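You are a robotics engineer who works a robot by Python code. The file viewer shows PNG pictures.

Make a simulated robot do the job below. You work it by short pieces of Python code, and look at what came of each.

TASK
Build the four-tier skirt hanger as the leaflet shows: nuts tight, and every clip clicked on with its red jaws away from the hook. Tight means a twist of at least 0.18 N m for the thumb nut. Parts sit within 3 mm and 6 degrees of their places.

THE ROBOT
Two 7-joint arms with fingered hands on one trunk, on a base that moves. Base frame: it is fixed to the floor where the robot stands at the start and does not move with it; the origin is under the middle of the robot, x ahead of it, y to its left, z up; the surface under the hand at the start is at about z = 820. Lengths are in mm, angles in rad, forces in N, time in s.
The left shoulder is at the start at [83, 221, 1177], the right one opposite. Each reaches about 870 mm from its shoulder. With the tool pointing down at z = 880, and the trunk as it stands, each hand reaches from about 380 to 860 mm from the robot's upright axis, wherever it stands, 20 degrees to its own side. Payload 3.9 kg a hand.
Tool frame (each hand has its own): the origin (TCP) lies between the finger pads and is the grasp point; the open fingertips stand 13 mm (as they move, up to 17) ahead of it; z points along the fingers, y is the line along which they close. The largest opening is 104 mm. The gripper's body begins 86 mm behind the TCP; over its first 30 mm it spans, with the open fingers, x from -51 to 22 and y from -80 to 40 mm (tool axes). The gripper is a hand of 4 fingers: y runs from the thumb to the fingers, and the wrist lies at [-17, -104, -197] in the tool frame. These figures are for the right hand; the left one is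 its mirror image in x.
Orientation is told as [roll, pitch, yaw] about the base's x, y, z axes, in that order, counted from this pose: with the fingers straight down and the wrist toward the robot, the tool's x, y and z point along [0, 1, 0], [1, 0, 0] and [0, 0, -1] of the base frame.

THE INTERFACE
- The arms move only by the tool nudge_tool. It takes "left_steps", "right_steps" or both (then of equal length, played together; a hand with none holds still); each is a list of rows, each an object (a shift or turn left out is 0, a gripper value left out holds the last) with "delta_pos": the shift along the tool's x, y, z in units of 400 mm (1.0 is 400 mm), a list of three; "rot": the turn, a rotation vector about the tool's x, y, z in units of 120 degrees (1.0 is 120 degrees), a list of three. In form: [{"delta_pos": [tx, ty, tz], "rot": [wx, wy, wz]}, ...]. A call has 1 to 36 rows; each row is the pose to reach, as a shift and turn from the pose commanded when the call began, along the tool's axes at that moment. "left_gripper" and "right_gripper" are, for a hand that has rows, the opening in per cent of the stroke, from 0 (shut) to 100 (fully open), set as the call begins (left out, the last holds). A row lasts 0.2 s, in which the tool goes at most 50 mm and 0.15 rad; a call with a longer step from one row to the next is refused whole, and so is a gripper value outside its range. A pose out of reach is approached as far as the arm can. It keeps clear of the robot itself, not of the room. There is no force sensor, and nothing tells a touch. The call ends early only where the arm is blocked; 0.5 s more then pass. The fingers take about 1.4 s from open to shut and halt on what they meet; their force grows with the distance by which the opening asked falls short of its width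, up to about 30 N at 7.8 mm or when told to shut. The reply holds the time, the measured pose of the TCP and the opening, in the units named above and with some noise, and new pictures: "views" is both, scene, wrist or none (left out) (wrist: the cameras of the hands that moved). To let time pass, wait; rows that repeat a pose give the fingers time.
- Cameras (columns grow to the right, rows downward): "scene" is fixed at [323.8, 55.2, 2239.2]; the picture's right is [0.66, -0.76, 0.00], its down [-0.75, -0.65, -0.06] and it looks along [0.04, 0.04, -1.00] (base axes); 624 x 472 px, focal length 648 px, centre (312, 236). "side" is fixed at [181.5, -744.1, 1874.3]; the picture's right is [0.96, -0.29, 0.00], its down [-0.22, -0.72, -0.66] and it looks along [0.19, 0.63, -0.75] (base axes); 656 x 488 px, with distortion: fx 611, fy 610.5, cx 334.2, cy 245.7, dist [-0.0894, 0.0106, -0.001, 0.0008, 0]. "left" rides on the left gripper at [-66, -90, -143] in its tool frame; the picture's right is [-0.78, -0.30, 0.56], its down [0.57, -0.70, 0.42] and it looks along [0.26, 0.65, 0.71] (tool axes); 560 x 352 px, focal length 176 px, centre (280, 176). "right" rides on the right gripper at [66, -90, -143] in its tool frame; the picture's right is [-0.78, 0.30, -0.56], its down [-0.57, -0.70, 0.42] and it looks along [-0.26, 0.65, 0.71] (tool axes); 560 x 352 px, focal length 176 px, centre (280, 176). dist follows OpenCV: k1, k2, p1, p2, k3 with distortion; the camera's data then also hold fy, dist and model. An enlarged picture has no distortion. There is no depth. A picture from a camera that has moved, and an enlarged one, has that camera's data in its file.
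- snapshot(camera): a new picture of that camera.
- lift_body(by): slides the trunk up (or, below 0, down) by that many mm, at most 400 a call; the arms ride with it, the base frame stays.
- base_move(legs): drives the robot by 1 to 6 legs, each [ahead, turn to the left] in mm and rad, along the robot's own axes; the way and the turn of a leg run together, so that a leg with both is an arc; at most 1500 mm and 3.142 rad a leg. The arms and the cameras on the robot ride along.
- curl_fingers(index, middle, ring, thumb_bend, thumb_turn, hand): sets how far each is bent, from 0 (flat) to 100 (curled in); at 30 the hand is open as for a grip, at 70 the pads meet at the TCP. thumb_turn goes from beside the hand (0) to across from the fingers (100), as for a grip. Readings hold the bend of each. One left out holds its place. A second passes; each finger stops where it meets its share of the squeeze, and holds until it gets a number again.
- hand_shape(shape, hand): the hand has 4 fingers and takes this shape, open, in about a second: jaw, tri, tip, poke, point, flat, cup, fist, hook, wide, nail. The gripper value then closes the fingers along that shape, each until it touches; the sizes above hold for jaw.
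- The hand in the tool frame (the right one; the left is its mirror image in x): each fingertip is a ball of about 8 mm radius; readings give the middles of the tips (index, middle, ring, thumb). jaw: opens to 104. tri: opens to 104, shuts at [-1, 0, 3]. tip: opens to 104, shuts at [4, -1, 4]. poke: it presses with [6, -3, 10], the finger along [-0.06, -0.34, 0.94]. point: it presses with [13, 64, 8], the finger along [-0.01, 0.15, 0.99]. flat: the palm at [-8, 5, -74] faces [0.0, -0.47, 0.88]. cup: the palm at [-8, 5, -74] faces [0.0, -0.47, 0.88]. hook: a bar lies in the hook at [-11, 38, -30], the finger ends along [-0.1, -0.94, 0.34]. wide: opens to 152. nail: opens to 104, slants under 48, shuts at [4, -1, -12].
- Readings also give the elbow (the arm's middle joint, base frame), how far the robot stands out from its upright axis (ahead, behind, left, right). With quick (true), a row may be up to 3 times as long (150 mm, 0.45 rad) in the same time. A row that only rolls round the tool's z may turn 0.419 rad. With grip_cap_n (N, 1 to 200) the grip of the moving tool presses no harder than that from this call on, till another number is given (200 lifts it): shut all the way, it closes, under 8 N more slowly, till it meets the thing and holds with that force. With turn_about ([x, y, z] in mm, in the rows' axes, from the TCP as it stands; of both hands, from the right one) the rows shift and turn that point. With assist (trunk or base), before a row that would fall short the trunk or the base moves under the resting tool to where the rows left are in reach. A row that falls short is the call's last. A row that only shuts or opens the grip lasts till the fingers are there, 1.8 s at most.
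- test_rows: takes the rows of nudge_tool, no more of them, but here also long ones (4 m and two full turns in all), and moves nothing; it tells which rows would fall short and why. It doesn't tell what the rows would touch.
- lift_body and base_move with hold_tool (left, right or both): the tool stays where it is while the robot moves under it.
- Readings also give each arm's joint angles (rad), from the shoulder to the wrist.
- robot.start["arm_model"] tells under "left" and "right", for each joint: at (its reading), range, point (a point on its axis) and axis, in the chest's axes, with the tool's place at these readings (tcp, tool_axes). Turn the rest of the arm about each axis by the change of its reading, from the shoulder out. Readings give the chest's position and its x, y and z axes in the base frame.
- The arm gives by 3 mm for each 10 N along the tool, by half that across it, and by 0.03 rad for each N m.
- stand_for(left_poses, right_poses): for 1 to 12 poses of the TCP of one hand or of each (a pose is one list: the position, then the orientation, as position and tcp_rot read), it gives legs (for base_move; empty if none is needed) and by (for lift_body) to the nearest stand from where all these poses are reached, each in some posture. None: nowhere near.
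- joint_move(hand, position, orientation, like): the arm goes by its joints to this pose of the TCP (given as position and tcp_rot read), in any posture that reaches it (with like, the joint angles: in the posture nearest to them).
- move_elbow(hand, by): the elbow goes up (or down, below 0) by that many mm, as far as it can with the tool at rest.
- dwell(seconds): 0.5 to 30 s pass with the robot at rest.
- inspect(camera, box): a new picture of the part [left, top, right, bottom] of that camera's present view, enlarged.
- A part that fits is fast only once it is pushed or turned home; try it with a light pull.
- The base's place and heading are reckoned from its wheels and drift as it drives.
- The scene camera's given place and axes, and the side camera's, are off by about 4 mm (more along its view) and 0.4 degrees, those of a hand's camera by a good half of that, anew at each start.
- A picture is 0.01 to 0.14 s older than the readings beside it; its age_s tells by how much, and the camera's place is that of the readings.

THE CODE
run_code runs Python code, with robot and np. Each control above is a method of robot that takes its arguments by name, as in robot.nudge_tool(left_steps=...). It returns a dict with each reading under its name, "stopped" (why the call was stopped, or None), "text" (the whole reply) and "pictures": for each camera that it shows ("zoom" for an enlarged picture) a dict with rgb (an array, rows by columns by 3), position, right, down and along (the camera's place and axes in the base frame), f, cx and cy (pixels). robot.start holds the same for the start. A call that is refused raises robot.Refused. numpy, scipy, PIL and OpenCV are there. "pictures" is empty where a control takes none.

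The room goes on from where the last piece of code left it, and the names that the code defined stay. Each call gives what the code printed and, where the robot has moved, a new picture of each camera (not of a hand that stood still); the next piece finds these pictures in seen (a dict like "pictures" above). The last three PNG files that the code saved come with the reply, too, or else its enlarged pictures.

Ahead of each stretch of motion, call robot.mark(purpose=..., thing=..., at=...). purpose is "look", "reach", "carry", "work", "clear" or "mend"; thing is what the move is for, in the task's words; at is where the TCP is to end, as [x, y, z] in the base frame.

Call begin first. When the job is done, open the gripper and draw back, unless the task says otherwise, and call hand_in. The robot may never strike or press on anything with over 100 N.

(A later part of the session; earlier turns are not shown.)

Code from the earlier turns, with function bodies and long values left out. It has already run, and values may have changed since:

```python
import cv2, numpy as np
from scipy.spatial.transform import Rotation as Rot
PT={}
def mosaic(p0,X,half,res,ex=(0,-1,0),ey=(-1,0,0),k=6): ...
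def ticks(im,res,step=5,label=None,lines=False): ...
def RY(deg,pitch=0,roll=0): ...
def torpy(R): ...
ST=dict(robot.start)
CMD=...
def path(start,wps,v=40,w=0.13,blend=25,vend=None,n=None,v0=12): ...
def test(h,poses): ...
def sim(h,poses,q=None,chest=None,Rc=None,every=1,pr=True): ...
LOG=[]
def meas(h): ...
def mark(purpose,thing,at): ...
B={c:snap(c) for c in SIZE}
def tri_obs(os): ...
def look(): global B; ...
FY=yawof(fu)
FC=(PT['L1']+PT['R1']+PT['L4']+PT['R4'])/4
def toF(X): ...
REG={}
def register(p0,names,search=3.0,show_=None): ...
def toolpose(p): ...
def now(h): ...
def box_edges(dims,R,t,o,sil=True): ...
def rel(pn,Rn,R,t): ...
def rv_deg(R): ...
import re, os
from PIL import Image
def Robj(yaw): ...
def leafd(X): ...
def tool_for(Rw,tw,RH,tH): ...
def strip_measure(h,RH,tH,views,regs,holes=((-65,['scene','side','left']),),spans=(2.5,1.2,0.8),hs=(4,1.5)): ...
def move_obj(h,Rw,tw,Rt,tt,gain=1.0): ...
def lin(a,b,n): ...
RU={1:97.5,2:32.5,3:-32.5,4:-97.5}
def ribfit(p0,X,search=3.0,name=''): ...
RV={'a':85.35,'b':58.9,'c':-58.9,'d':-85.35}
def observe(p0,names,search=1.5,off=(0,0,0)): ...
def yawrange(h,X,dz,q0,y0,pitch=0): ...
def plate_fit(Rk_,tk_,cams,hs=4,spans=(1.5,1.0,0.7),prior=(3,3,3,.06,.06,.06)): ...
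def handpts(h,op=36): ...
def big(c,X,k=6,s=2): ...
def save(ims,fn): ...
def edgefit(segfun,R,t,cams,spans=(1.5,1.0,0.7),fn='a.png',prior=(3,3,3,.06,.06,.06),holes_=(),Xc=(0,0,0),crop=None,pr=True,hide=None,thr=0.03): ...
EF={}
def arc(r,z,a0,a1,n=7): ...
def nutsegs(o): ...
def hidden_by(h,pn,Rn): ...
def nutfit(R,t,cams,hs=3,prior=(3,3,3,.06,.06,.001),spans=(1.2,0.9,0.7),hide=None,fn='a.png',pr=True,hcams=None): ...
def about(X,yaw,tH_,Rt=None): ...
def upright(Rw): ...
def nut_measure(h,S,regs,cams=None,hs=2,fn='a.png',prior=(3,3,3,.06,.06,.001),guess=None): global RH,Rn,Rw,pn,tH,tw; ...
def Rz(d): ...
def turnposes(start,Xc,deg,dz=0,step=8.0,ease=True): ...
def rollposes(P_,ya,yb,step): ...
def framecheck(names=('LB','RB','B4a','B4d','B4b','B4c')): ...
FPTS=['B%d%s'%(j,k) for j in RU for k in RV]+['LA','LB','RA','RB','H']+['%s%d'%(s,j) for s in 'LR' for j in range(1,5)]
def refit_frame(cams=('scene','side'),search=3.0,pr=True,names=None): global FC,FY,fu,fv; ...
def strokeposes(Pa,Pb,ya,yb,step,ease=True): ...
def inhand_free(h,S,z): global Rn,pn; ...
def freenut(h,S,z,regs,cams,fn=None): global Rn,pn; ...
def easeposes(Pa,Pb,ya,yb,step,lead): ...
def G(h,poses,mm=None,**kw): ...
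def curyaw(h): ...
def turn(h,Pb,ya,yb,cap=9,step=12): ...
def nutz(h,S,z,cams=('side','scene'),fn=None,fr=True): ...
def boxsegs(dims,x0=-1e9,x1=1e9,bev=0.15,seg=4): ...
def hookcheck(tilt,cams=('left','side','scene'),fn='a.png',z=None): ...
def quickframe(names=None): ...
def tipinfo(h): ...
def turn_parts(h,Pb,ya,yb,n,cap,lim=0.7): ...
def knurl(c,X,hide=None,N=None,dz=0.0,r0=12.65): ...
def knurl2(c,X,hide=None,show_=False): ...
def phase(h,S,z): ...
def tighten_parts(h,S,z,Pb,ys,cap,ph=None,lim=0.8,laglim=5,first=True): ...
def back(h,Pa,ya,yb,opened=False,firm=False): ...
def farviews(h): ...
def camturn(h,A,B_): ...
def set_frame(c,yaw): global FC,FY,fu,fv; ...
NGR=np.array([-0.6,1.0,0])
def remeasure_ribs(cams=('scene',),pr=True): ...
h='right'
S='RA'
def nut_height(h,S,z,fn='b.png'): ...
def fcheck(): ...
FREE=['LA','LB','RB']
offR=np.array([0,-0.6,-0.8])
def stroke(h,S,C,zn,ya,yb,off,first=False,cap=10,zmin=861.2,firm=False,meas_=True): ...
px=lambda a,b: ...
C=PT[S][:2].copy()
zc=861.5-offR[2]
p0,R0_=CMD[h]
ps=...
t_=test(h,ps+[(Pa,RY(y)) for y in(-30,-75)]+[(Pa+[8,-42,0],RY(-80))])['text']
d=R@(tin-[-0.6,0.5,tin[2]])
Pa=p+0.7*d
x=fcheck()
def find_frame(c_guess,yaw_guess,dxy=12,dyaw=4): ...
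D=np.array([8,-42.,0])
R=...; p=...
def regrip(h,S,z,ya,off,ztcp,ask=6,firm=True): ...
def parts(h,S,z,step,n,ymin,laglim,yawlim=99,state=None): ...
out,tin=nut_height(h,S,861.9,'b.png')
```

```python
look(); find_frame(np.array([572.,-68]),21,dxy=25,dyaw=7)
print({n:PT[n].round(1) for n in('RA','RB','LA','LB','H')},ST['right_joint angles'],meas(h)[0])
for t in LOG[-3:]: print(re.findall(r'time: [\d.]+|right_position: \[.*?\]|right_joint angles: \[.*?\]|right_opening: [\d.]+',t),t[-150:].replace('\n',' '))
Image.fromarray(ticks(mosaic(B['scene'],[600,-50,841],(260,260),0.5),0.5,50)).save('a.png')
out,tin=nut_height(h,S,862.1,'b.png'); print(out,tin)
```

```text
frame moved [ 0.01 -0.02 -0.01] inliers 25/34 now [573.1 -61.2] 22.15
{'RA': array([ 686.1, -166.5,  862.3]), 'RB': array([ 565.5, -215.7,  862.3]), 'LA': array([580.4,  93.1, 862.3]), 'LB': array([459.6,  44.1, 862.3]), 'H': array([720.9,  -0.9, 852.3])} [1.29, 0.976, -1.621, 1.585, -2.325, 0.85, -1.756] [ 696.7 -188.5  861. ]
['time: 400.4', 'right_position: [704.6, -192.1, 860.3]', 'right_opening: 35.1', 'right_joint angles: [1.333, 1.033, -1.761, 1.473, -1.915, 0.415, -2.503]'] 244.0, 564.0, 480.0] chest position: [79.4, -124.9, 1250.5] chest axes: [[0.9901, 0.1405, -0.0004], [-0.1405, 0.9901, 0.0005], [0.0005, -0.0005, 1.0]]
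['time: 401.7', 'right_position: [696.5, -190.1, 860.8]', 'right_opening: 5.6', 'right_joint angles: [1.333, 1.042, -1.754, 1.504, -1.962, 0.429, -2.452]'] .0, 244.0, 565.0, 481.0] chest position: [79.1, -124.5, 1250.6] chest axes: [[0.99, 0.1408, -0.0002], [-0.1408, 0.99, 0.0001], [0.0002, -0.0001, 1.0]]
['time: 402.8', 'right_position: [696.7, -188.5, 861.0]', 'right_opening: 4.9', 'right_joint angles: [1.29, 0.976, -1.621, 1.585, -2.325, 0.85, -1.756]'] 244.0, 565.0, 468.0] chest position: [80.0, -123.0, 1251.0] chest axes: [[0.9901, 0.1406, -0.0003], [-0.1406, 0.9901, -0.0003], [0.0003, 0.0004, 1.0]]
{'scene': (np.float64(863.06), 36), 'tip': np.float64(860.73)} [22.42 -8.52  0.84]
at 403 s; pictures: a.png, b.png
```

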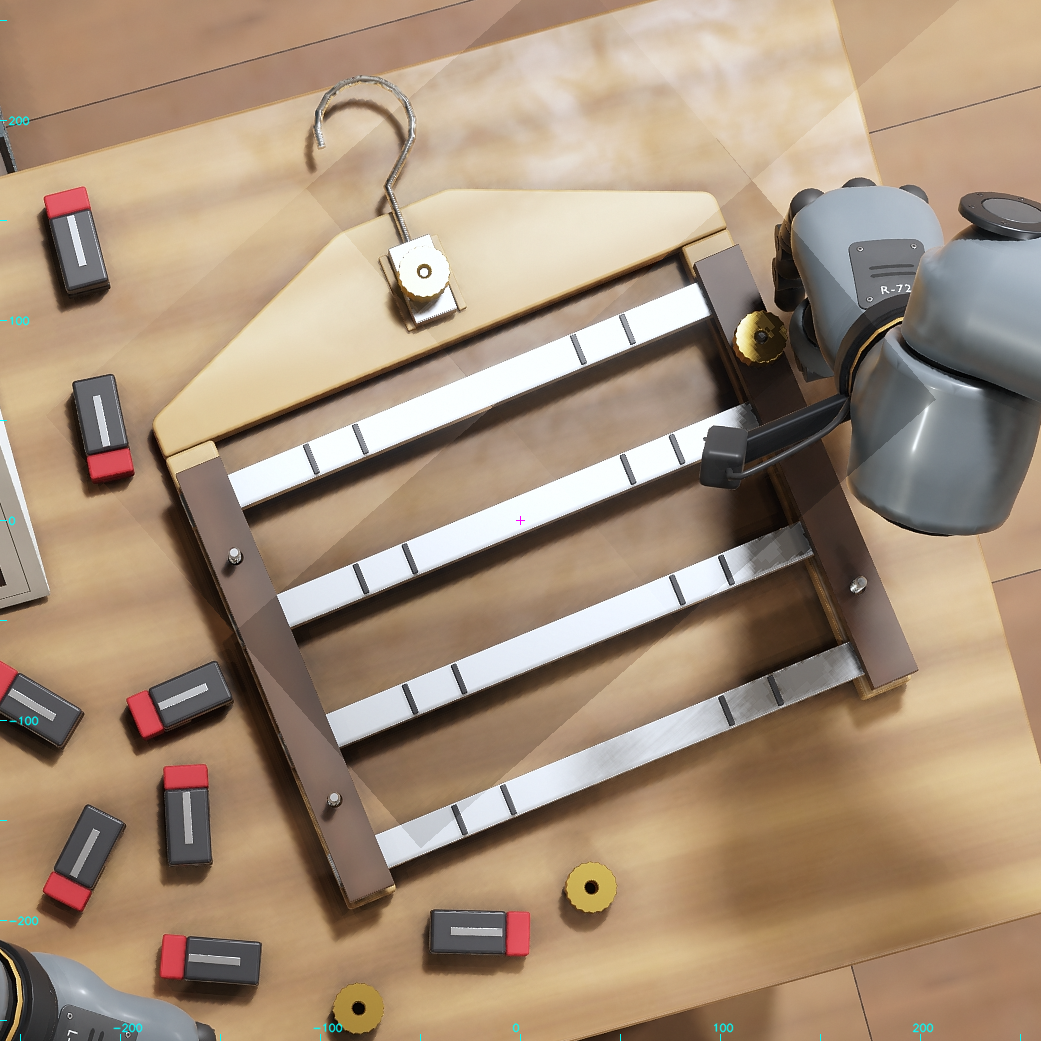

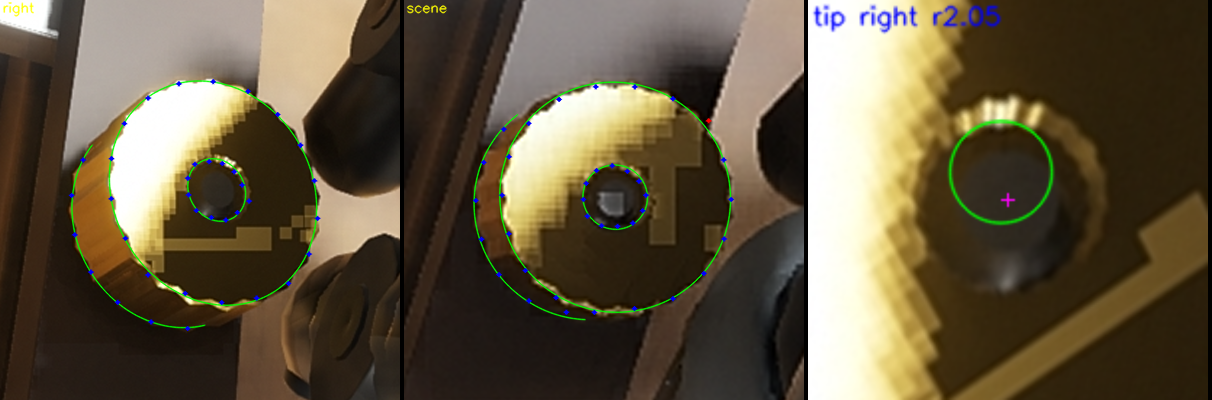

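```python
def nut_inhand(h,S,z,fn='a.png'):
    """free nut in the hand camera; raises if the fit is doubtful"""
    tin=inhand_free(h,S,z); save(EF['ims'],fn)
    if EF['n'][0]<26 or EF['rms']>0.24: raise RuntimeError('doubtful nut fit %s %s %.2f'%(tin,EF['n'],EF['rms']))
    return tin
def centre_and_close(h,S,z,ask=6,cap=200,lim=4.0):
    s=1 if h=='left' else -1
    look(); find_frame(FC[:2].copy(),FY,dxy=14,dyaw=3); tin=nut_inhand(h,S,z); p,R=CMD[h]; d=R@(tin-[s*0.6,0.5,tin[2]]); print(' in hand',tin.round(1),EF['n'])
    if np.linalg.norm(d)>lim: raise RuntimeError('off centre')
    G(h,[(p+0.75*d*k,R) for k in(.7,1,1,1)],ask,grip_cap_n=cap,pr=False); print(' closed',tipinfo(h))
    if ST[h+'_opening']<10.5: raise RuntimeError('empty grip')
C=PT[S][:2].copy(); Pa=np.r_[C+[-0.3,0.3],861.2-offR[2]]
p0,R0_=CMD[h]
mark('mend','thumb nut',Pa)
G(h,[(p0+[0.5,-2,8],R0_),(p0+[1,-3,20],R0_)],pr=False)
G(h,path(CMD[h],[(Pa+[0,0,20],RY(8)),(Pa,RY(8))],v=10,blend=5,v0=6,vend=3),40)
centre_and_close(h,S,862.1)
mark('work','thumb nut',Pa)
out,tin=nut_height(h,S,862.1,'a.png'); print(out,tin)
lg_=parts(h,S,862.0,27,3,-100,2.5)
out,tin=nut_height(h,S,861.9,'b.png'); print(out,tin)
```

```text
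t=405.0 right [ 687.  -166.7  861.5] rpy [-0.11 -0.06  7.79] | meas-cmd [ 1.22 -0.46 -0.5 ] mrad [-1.84 -1.27 -3.63] | open 38.4
 frame moved [ 0.04  0.02 -0.04] inliers 22/31 now [573.1 -61.2] 22.16
 in hand [-1.3  0.9  0.6] [36]
 closed tips [[8.7, 15.7, 3.9], [-11.3, 14.0, 2.5], [-0.8, -17.8, 3.0]] op 14.1 yawerr -3.6
{'side': (np.float64(861.15), 2), 'tip': np.float64(862.18)} [-1.81  1.01  0.37]
  yaw -19 frame [ 0.34 -1.53 -0.05] knurl (7.2, 0.078) lag 2.5 tips [[7.6, 15.4, 4.4], [-11.1, 15.0, 3.1], [-0.8, -17.8, 3.0]] op 13.3 yawerr -1.4
{'side': (np.float64(863.48), 11), 'tip': np.float64(862.21)} [-1.86  0.19 -0.83]
at 408 s; pictures: scene, right, side, a.png, b.png
```

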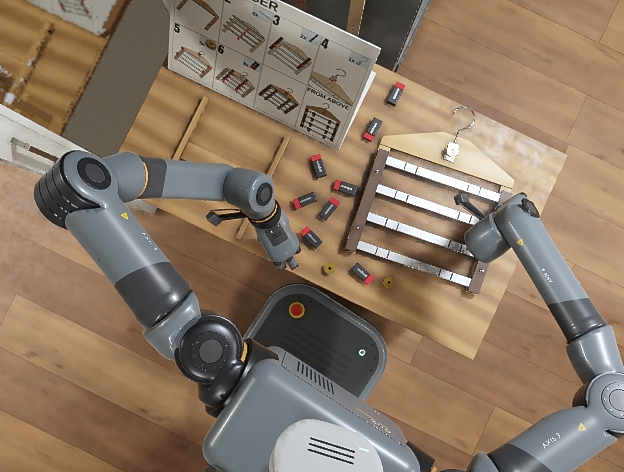

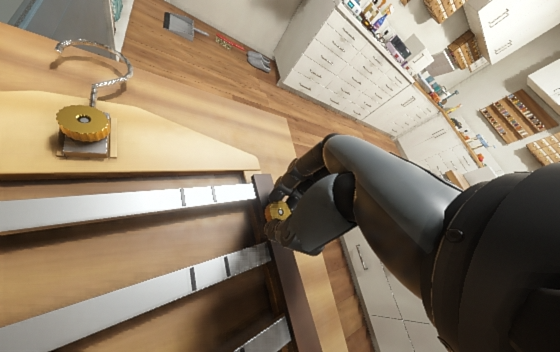

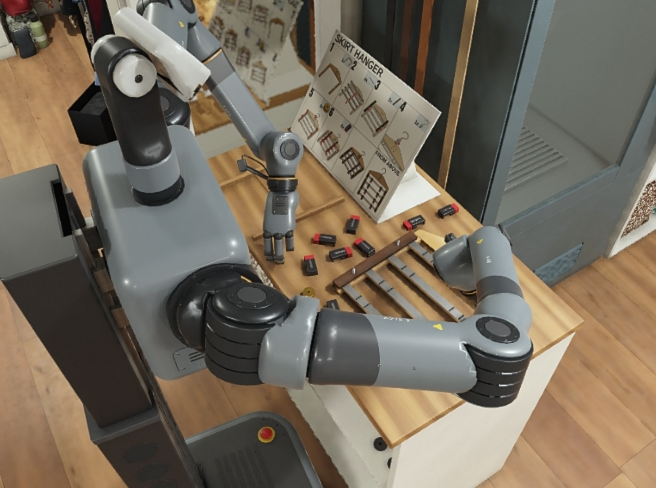

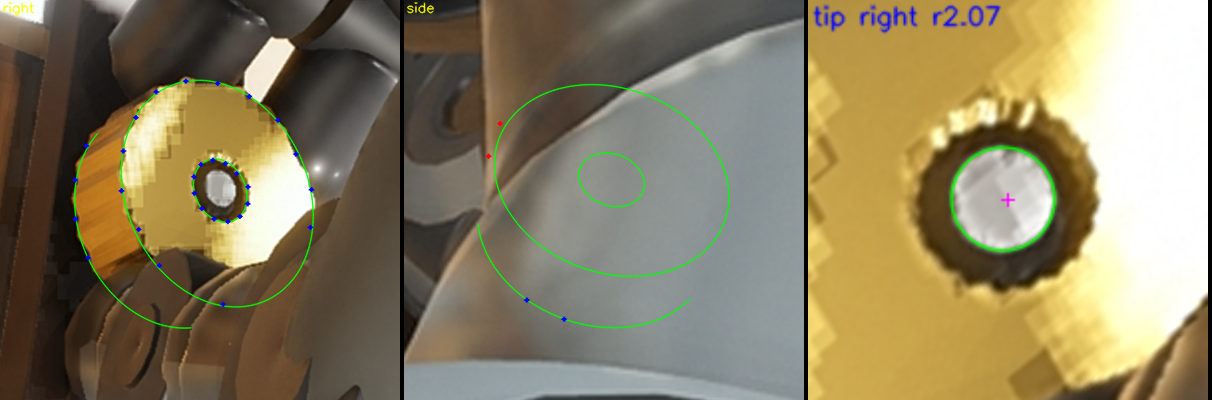

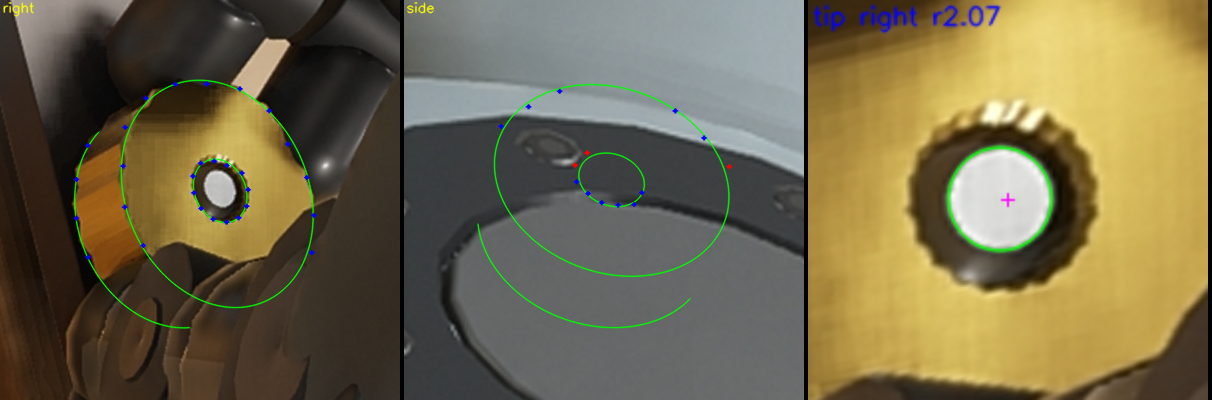

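```python
lg_=parts(h,S,862.0,27,2,-100,3.5)
if curyaw(h)<-70 and ST[h+'_opening']>10.5:
    D=np.array([7,-25.,0]); p,R=CMD[h]; s_=(1-np.cos(np.linspace(0,np.pi,8)[1:]))/2
    mark('mend','frame',p+D)
    G(h,[(p+D*s,R) for s in s_],pr=False); look(); find_frame(FC[:2]+[7,-21],FY-1.5)
out,tin=nut_height(h,S,861.9,'b.png'); print(out,tin,tipinfo(h))
```

```text
yaw -46 frame [-0.2   0.21 -0.11] knurl (15.3, 0.078) lag -0.8 tips [[8.0, 15.8, 3.3], [-11.1, 15.0, 3.1], [-0.8, -17.8, 3.0]] op 13.9 yawerr 0.8
  yaw -73 frame [-0.13 -0.09 -0.04] knurl (6.0, 0.073) lag -0.3 tips [[8.0, 15.8, 3.3], [-11.1, 15.0, 3.1], [-1.4, -16.5, 1.5]] op 13.7 yawerr 1.1
 frame moved [-0.03 -0.84  0.03] inliers 13/25 now [580.2 -85.2] 21.47
{'side': (np.float64(861.92), 12), 'tip': np.float64(861.74)} [-1.79  0.91 -0.06] tips [[8.1, 15.0, 4.4], [-11.1, 15.0, 3.1], [-0.7, -18.0, 2.0]] op 13.9 yawerr 3.1
at 412 s; pictures: scene, right, side, b.png
```

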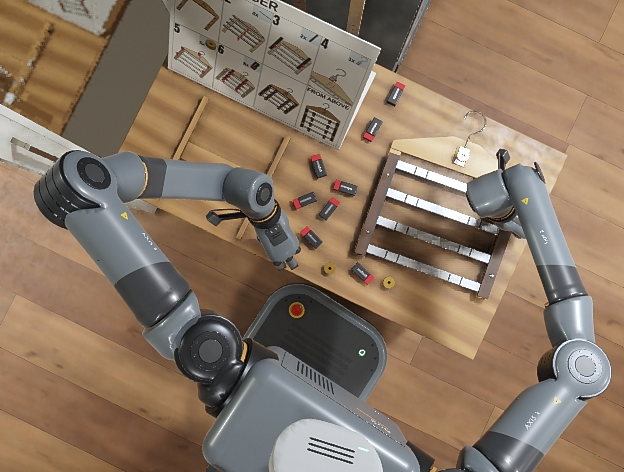

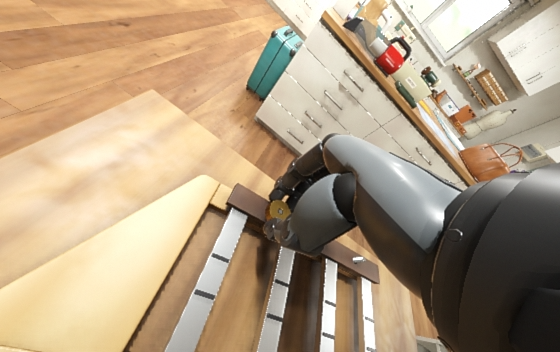

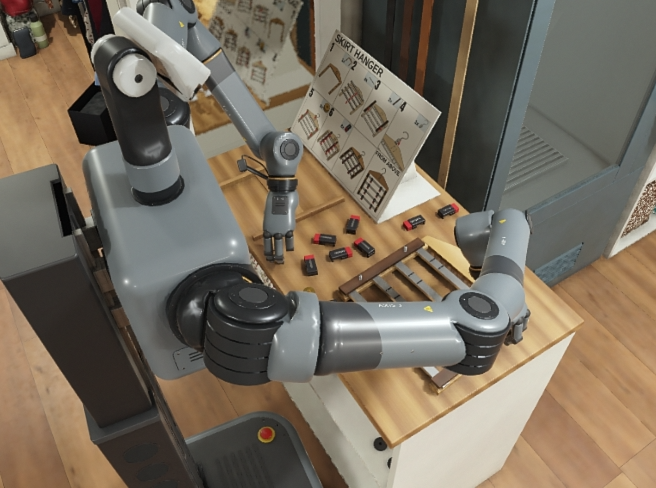

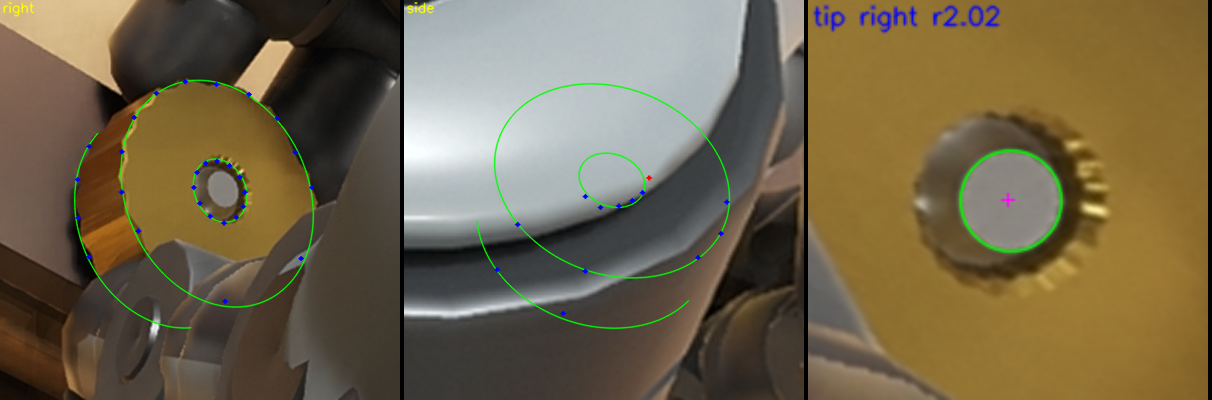

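```python
look()
print({c:B[c].get('age_s') for c in B})
names=[n for n in FPTS if n[0]=='B']+FREE
D_={}
for c in('scene','side','right'):
    if c=='right': REG.pop(c,None)
    for o in observe(B[c],names,3.0): D_.setdefault(o['name'],[]).append(o)
for n,os_ in D_.items():
    s='%s '%n+' '.join('%s %s'%(o['cam'],(o['Y']-PT[n])[:2].round(1)) for o in os_)
    o2=[o for o in os_ if o['cam']!='right']
    if len(o2)>1: X,e=tri_obs(o2); s+=' z %.1f'%(X[2]-PT[n][2])+' e %.2f'%max(e)
    print(s)
print([(o['name'],(o['Y']-PT[o['name']])[:2].round(1)) for c in('scene','side') for o in observe(B[c],['C1','C3','C6','C7','N3'],3.0)])
```

```text
{'scene': 0.09, 'side': 0.079, 'left': 0.063, 'right': 0.078}
B1a scene [-0.1 -0.2] side [-0.2 -0.2] z -0.1 e 0.07
B1b scene [-0.1 -0.1] side [-0.2 -0.3] z -0.2 e 0.04
B2a scene [-0.   0.2] side [-0.1  0.2] z 0.0 e 0.04
B2b scene [0.  0.2] side [-0.1  0.1] z -0.0 e 0.03
B2c scene [0.1 0.1] right [0.2 1.4]
B3a scene [0.4 1. ] side [0.4 1. ] z -0.0 e 0.00
B3b scene [0.1 0.9] side [0.2 0.9] z -0.0 e 0.08
B3c scene [0.  0.8] right [0.4 2.2]
B3d scene [-0.1  0.8] right [0.3 2. ]
B4a scene [0.6 1.2]
B4b scene [0.2 1. ]
B4c scene [-0.   0.9]
B4d scene [-0.   0.9] right [-0.5  1.8]
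LA scene [-0.2 -0.1] side [-2.2 -1.6] z -2.3 e 0.74
LB scene [-0.  -0.2] side [ 0.1 -0.2] z 0.1 e 0.07
RB scene [ 0.1 -0.2] side [0.  2.9] right [-1.2 -0.4] z 4.0 e 0.45
B1c right [0.2 1.2]
B1d right [0.7 1.3]
B2d right [0.5 1.3]
[('C1', array([0. , 0.1])), ('C3', array([-0. ,  0.1])), ('C6', array([-0.,  0.])), ('C7', array([0.1, 0.1])), ('N3', array([ 0.2, -0.2])), ('C1', array([ 0.3, -0. ])), ('C3', array([-0.1, -0.2])), ('C6', array([0.1, 0. ])), ('C7', array([-0.1, -0. ])), ('N3', array([0.2, 0.8]))]
at 412 s; pictures: 5634_zoom.png, 5635_zoom.png, 5636_zoom.png
```

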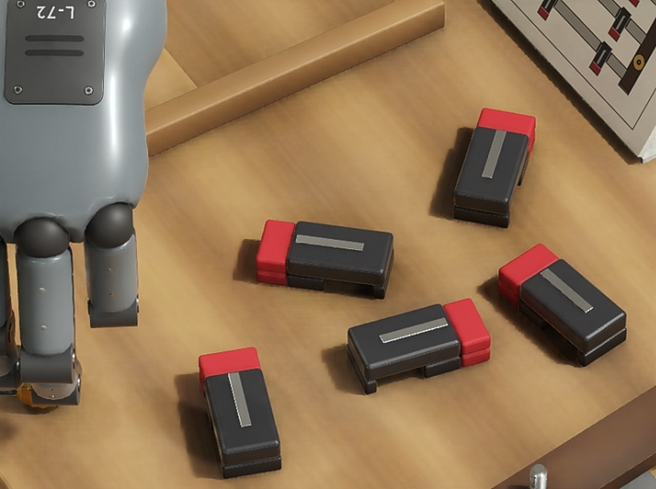

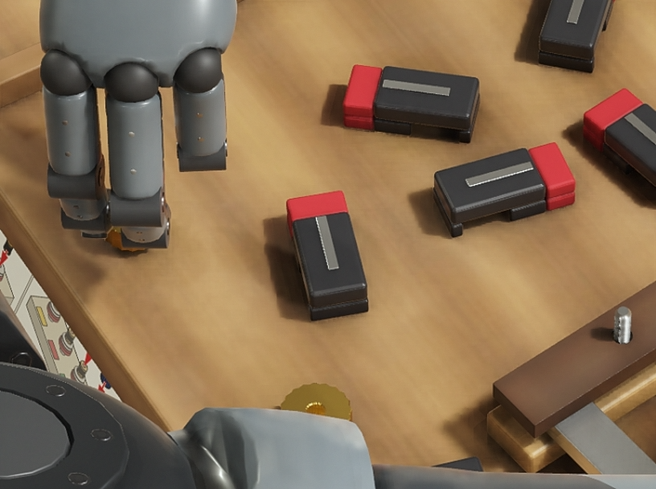

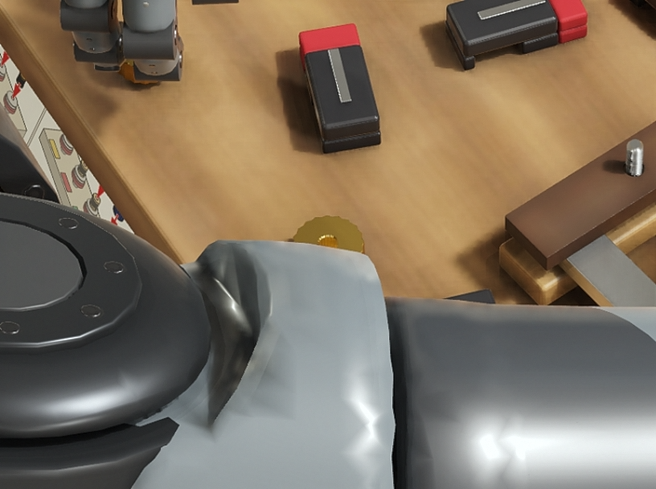

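```python
remeasure_ribs(pr=False)
def back2(h,S,ya,off,ztcp,step=13,mm=40,ya_wrap=None):
    s=1 if h=='left' else -1; y=curyaw(h); y=y-360 if y>ya+5 else y
    P0=CMD[h][0].copy(); Pa=np.r_[PT[S][:2]-off[:2]-(RY(ya)@[s*.6,.5,0])[:2],ztcp-off[2]]
    ps=easeposes(P0,Pa,y,ya,step,(0.1,0.2,0.8,6)); n=len(ps); d=Pa-P0; L=np.linalg.norm(d); nf=n-4
    fast=min(1,0.5*nf/max(L,1e-6)); fr=[0,0,(1-fast)*.4,1-fast]+list(1-fast+fast*np.arange(1,nf+1)/nf)
    G(h,[(P0+d*f,R) for f,(p,R) in zip(fr,ps)],mm,pr=False)
mark('work','thumb nut',np.r_[PT[S][:2],861])
offR=np.array([0.5,-0.5,-0.8])
back2(h,S,8,offR,861.0)
centre_and_close(h,S,861.9)
lg_=parts(h,S,861.8,25,4,-100,3.0,yawlim=6)
out,tin=nut_height(h,S,861.8,'b.png'); print(out,tin)
```

```text
frame moved [-0.03  0.01 -0.01] inliers 29/32 now [580.3 -85.2] 21.5
 in hand [-1.5  1.2 -0.8] [36]
 closed tips [[7.7, 16.1, 4.6], [-11.4, 14.0, 2.5], [-0.4, -16.8, 2.0]] op 14.9 yawerr 0.4
  yaw -17 frame [-0.   -0.05 -0.02] knurl (1.1, 0.069) lag 2.7 tips [[7.7, 16.1, 4.6], [-11.0, 14.5, 3.5], [-0.9, -17.1, 1.6]] op 14.4 yawerr -1.3
  yaw -42 frame [ 0.01 -0.43 -0.09] knurl (12.3, 0.079) lag 0.3 tips [[7.7, 16.1, 4.6], [-10.3, 13.5, 3.3], [-0.9, -17.1, 1.6]] op 14.5 yawerr 1.0
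  yaw -67 frame [-0.    0.   -0.01] knurl (6.1, 0.085) lag 0.8 tips [[7.7, 16.1, 4.6], [-10.3, 13.5, 3.3], [-0.9, -17.1, 1.6]] op 14.5 yawerr 1.4
  yaw -92 frame [-0.14  0.05 -0.06] knurl (0.4, 0.076) lag 1.4 tips [[7.7, 16.1, 4.6], [-10.3, 13.5, 3.3], [-0.9, -17.1, 1.6]] op 14.3 yawerr 4.7
{'side': (np.float64(861.34), 12), 'tip': np.float64(861.45)} [-0.55  0.63 -0.39]
at 421 s; pictures: scene, right, side, a.png, b.png
```

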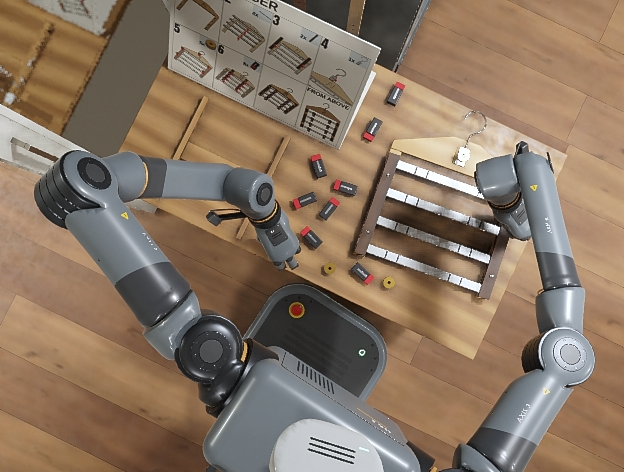

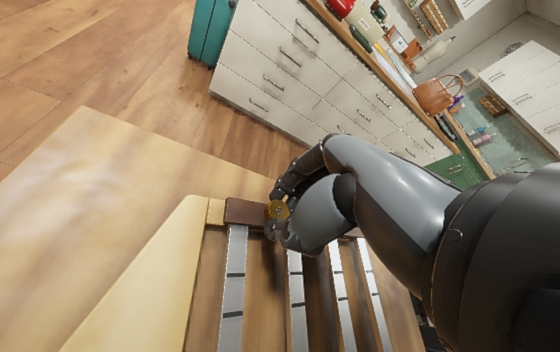

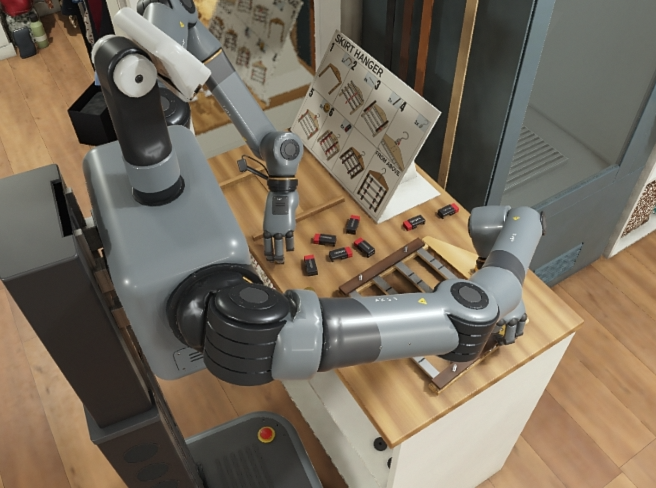

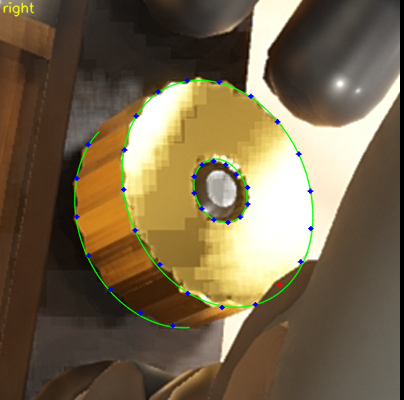

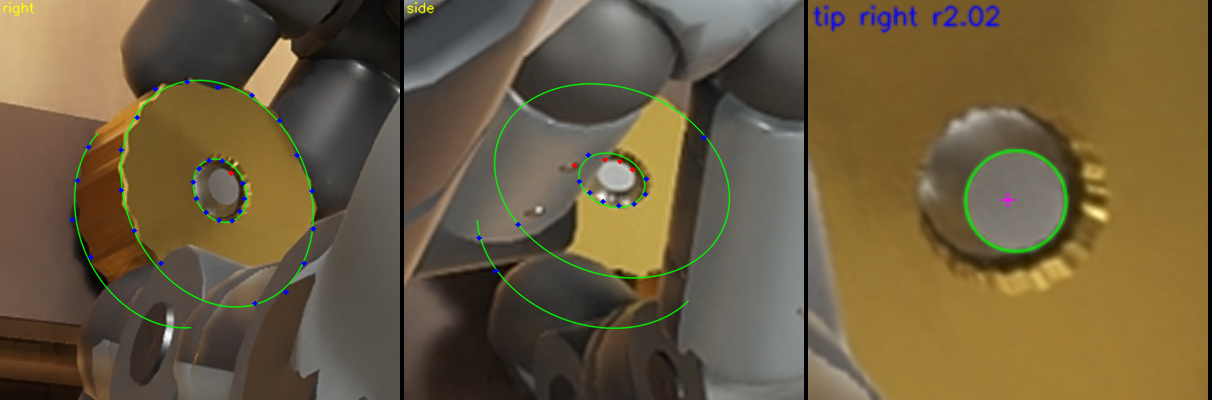

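```python
def release_measure(h,mm=40):
    A_=farviews(h); a_info=tipinfo(h)
    G(h,[CMD[h]]*2,mm,pr=False)
    B_=farviews(h); sb=camturn(h,A_,B_); print(' spring-back mrad',sb[0].round(1),sb[1:],'-> twist ~%.2f Nm'%(-sb[0][2]/30),'|',a_info,'->',tipinfo(h)); return sb
def back3(h,S,ya,off,ztcp,step=13):
    s=1 if h=='left' else -1; y=curyaw(h); y=y-360 if y>ya+5 else y
    P0=CMD[h][0].copy(); Pa=np.r_[PT[S][:2]-off[:2]-(RY(ya)@[s*.6,.5,0])[:2],ztcp-off[2]]
    ps=easeposes(P0,Pa,y,ya,step,(6,)); n=len(ps); d=Pa-P0; L=np.linalg.norm(d); nf=n-1
    fast=min(1,0.5*nf/max(L,1e-6)); fr=[1-fast]+list(1-fast+fast*np.arange(1,nf+1)/nf)
    G(h,[(P0+d*f,R) for f,(p,R) in zip(fr,ps)],pr=False)
release_measure(h); print(quickframe().round(2),phase(h,S,861.7))
back3(h,S,-5,offR,861.0)
centre_and_close(h,S,861.7)
lg_=parts(h,S,861.7,12,5,-100,12.5,yawlim=8)
```

```text
spring-back mrad [ 0.9  0.2 -2.1] (167, 0.10933672212737333) -> twist ~0.07 Nm | tips [[7.7, 16.1, 4.6], [-10.3, 13.5, 3.3], [-0.9, -17.1, 1.6]] op 14.3 yawerr 4.7 -> tips [[9.3, 28.3, 3.8], [-11.5, 28.3, 4.3], [0.6, -28.9, 2.6]] op 40.2 yawerr 2.7
[-0.1   0.16 -0.23] (2.4, 0.091)
 frame moved [-0.03 -0.01  0.01] inliers 28/31 now [577.5 -79.9] 21.97
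 in hand [ 7.9 -0.4 -0.3] [37]
Traceback (most recent call last):
  File "code174", line 13, in <module>
    centre_and_close(h,S,861.7)
    ~~~~~~~~~~~~~~~~^^^^^^^^^^^
  File "code170", line 9, in centre_and_close
    if np.linalg.norm(d)>lim: raise RuntimeError('off centre')
                              ^^^^^^^^^^^^^^^^^^^^^^^^^^^^^^^^
RuntimeError: off centre
at 424 s; pictures: scene, right, side, a.png
```

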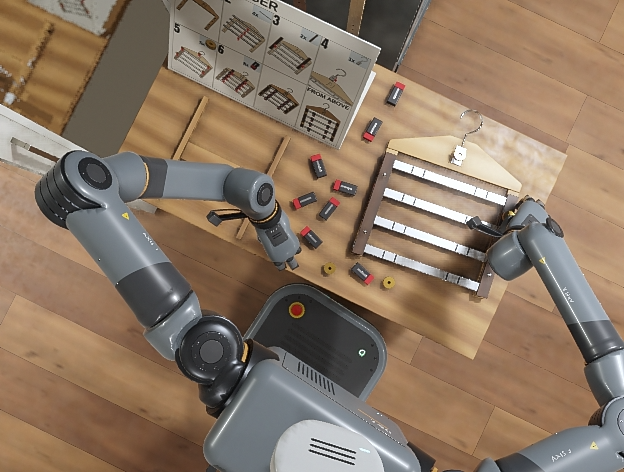

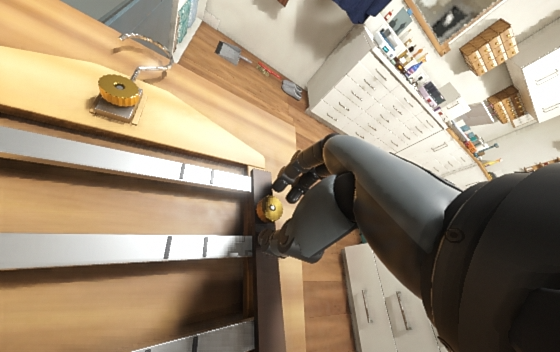

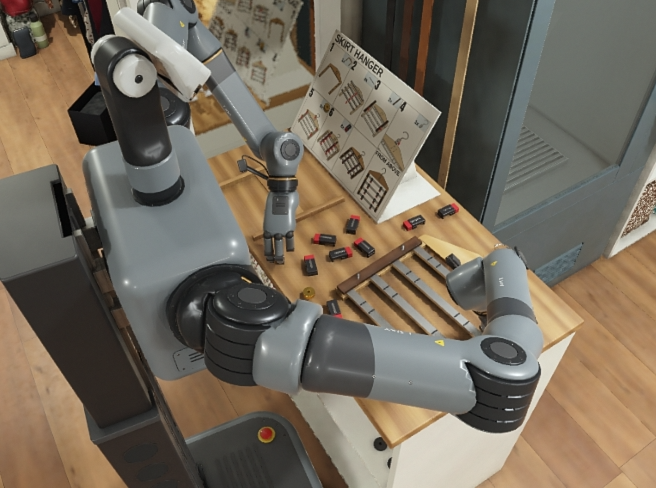

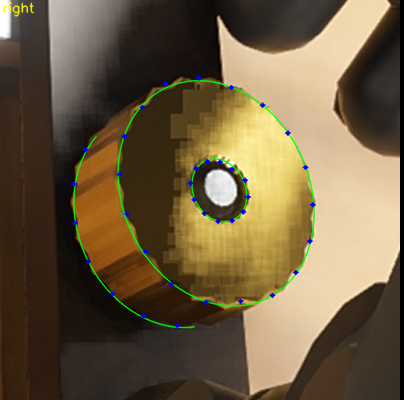

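```python
tin=nut_inhand(h,S,861.7); p,R=CMD[h]; d=R@(tin-[-0.6,0.5,tin[2]])
G(h,[(p+[0,0,2.5],R),(p+0.6*d+[0,0,2.5],R),(p+d+[0,0,2],R),(p+d+[0,0,0.5],R)],pr=True)
centre_and_close(h,S,861.7)
lg_=parts(h,S,861.7,12,6,-100,12.5,yawlim=8)
```

```text
t=425.3 right [ 689.8 -183.6  860.7] rpy [-0.11 -0.06 -4.98] | meas-cmd [-0.13 -0.38 -1.6 ] mrad [-2.08 -0.82  0.27] | open 39.6
 frame moved [-0.02  0.01  0.02] inliers 28/30 now [577.3 -79.6] 22.02
 in hand [-2.8  0.2  0.3] [37]
 closed tips [[7.9, 16.9, 4.2], [-11.0, 13.6, 3.7], [-1.1, -17.5, 1.8]] op 16.6 yawerr 0.3
  yaw -17 frame [ 0.02  0.02 -0.03] knurl (1.2, 0.072) lag 10.2 tips [[8.0, 15.2, 3.9], [-11.0, 13.6, 3.7], [-3.4, -17.3, 1.5]] op 14.9 yawerr 5.7
  yaw -29 frame [-0.06 -0.1  -0.07] knurl (12.1, 0.068) lag 5.0 tips [[7.8, 16.9, 3.1], [-11.0, 13.6, 3.7], [-1.7, -16.4, 2.6]] op 14.9 yawerr 12.1
at 429 s; pictures: scene, right, side, a.png
```

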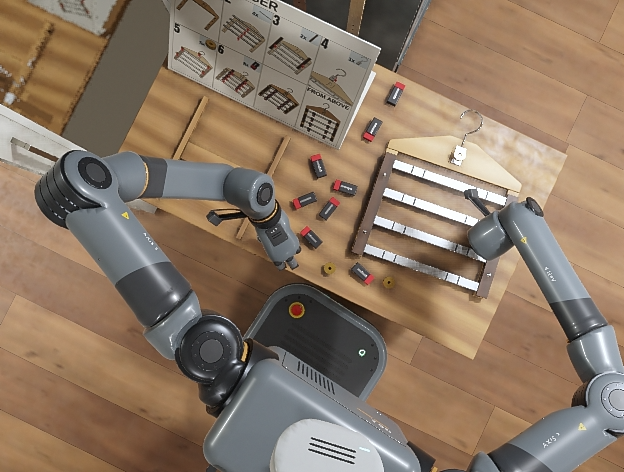

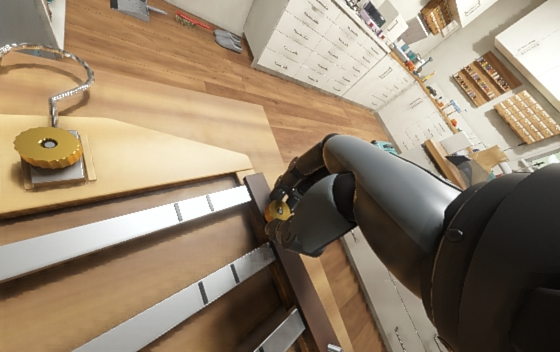

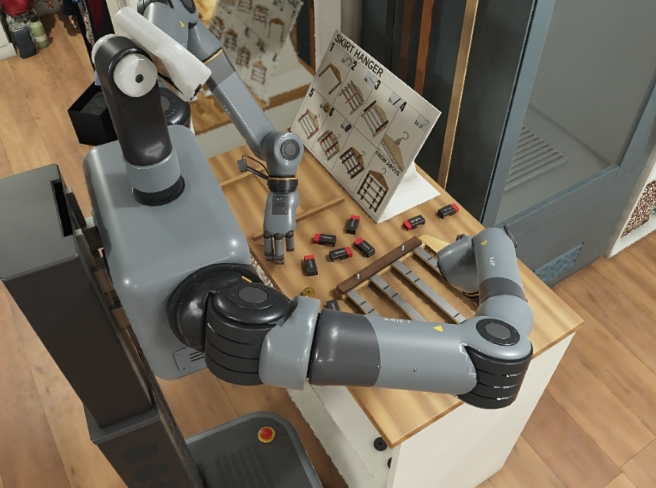

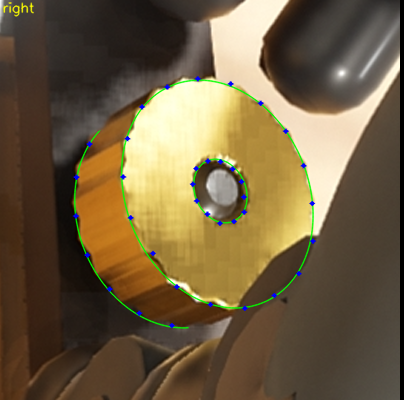

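```python
lg_=parts(h,S,861.7,12,1,-100,12.5,yawlim=30)
print(nut_height(h,S,861.7,'b.png'))
release_measure(h); print(quickframe().round(2),phase(h,S,861.7))
```

```text
yaw -41 frame [ 1.27 -0.01 -0.11] knurl (16.7, 0.064) lag -1.3 tips [[8.2, 14.6, 4.2], [-11.8, 14.4, 3.2], [-1.6, -17.6, 1.1]] op 14.9 yawerr 11.6
({'side': (np.float64(863.98), 7), 'tip': np.float64(861.57)}, array([-0.42,  1.06,  0.24]))
 spring-back mrad [ -0.8  -1.2 -14.2] (204, 0.12566237773646746) -> twist ~0.47 Nm | tips [[8.2, 14.6, 4.2], [-11.8, 14.4, 3.2], [-1.6, -17.6, 1.1]] op 14.9 yawerr 11.6 -> tips [[9.5, 27.7, 3.7], [-10.2, 27.3, 4.1], [0.0, -29.4, 3.4]] op 40.1 yawerr 0.6
[ 0.08  0.23 -0.03] (17.8, 0.105)
at 432 s; pictures: scene, right, side, b.png
```

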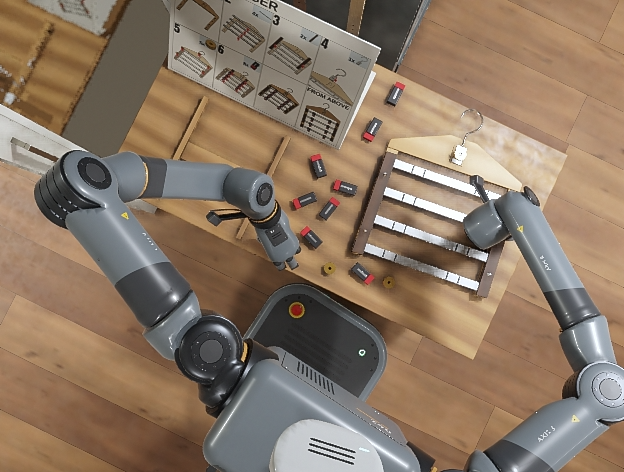

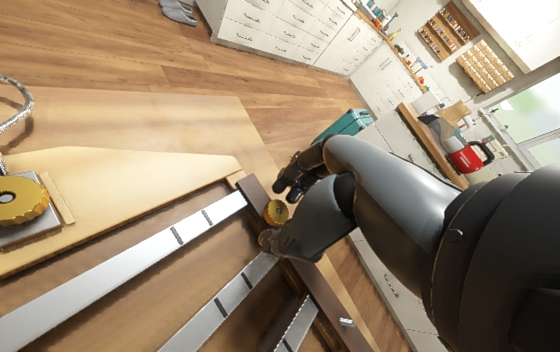

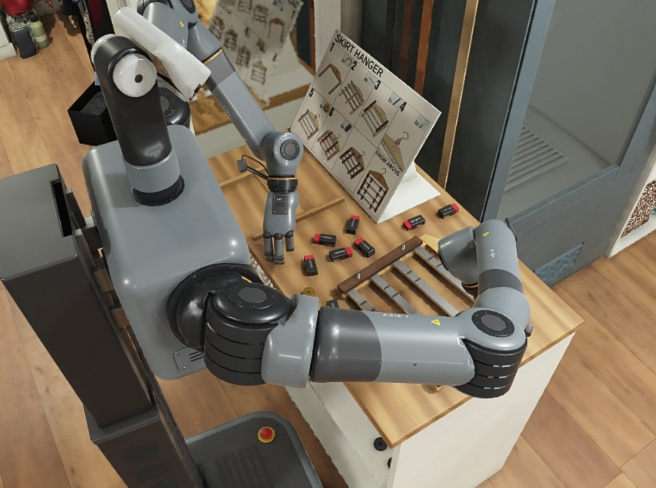

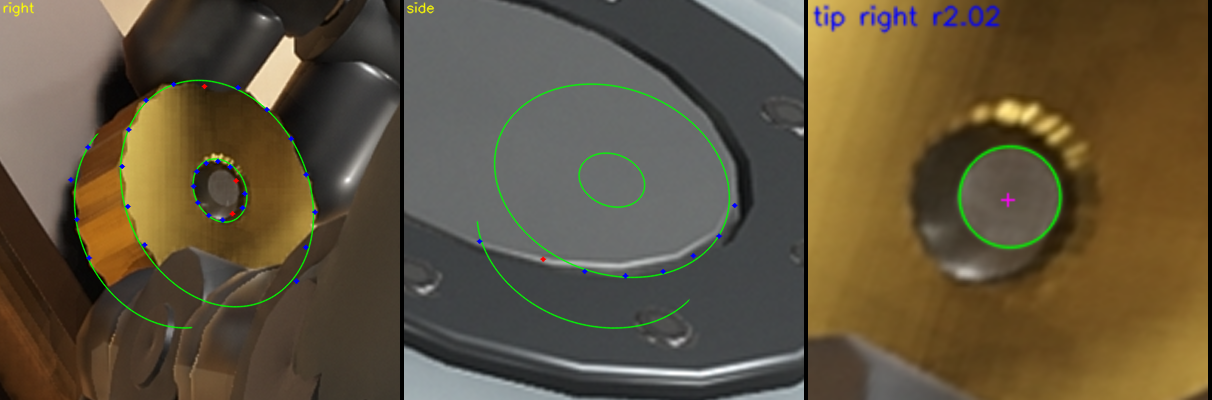

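```python
TIGHT={'H':'~0.45 (reading)','RA':0.47}
Rg4=RY(-112); g4=np.r_[PT['N4'][:2],833.4]-Rg4@NGR
p0,R0_=CMD[h]
ps=path(CMD[h],[(p0+[0,0,40],R0_),(np.array([470,-105,893.]),RY(-105)),(g4-offR+[0,0,27],Rg4)],v=42,blend=18,v0=8,vend=6)
tr=test(h,ps+[(g4,Rg4),(g4+[0,0,55],Rg4),(np.r_[PT['RB'][:2],880],RY(-80))])['text']; print(len(ps),tr[:300],sim(h,ps,every=4))
assert 'every row' in tr
mark('clear','thumb nut',p0+[0,0,40]); mark('reach','thumb nut',g4)
G(h,ps,35)
look(); refit_frame()
pn,Rn=register(B[h],['N4','RB','B4d','B4c','B3d','B3c','C8'],3.0,'c.png'); print(pn,np.degrees(torpy(Rn)),g4,ST['right_joint angles'])
```

```text
3 [ 637. -166.  900.] -56 [ 1.31  0.71 -1.48  1.53 -2.18  1.68 -0.88] elbow [ 480. -394. 1227.] 
7 [ 535. -129.  896.] -86 [ 1.4   0.53 -1.63  1.5  -1.79  1.81 -0.23] elbow [ 489. -338. 1232.] 
11 [440. -94. 875.] -109 [ 1.44  0.38 -1.76  1.49 -1.45  1.69  0.28] elbow [ 486. -293. 1226.] 
13 [417. -85. 861.] -112 [ 1.44  0.33 -1.8   1.48 -1.4   1.63  0.36] elbow [ 484. -280. 1221.] 
14 every row is in reach
right fingertips at the last pose, as now bent (base frame): [[584.0, -261.0, 875.0], [564.0, -264.0, 875.0], [539.0, -233.0, 933.0], [565.0, -206.0, 876.0]] (array([ 1.44,  0.33, -1.8 ,  1.48, -1.4 ,  1.63,  0.36]), (0.19, 6, 6))
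t=435.7 right [418.3 -85.6 859.9] rpy [   0.      0.23 -112.13] | meas-cmd [ 0.8  -0.55 -1.3 ] mrad [ 3.71 -1.5  -2.23] | open 35.1
 frame moved [ 0.03 -0.    0.03] inliers 15/18 now [578.7 -79.5] 21.82
 reg [-0.6  -1.28 -1.16] [ 0.07 -0.57 -1.14] res [0.13 0.23 0.22 0.18]
[418.05 -86.25 859.62] [  -0.05    0.22 -112.15] [418.   -85.55 833.4 ] [1.363, 0.344, -1.716, 1.48, -1.487, 1.698, 0.37]
at 436 s; pictures: scene, right, side, c.png
```

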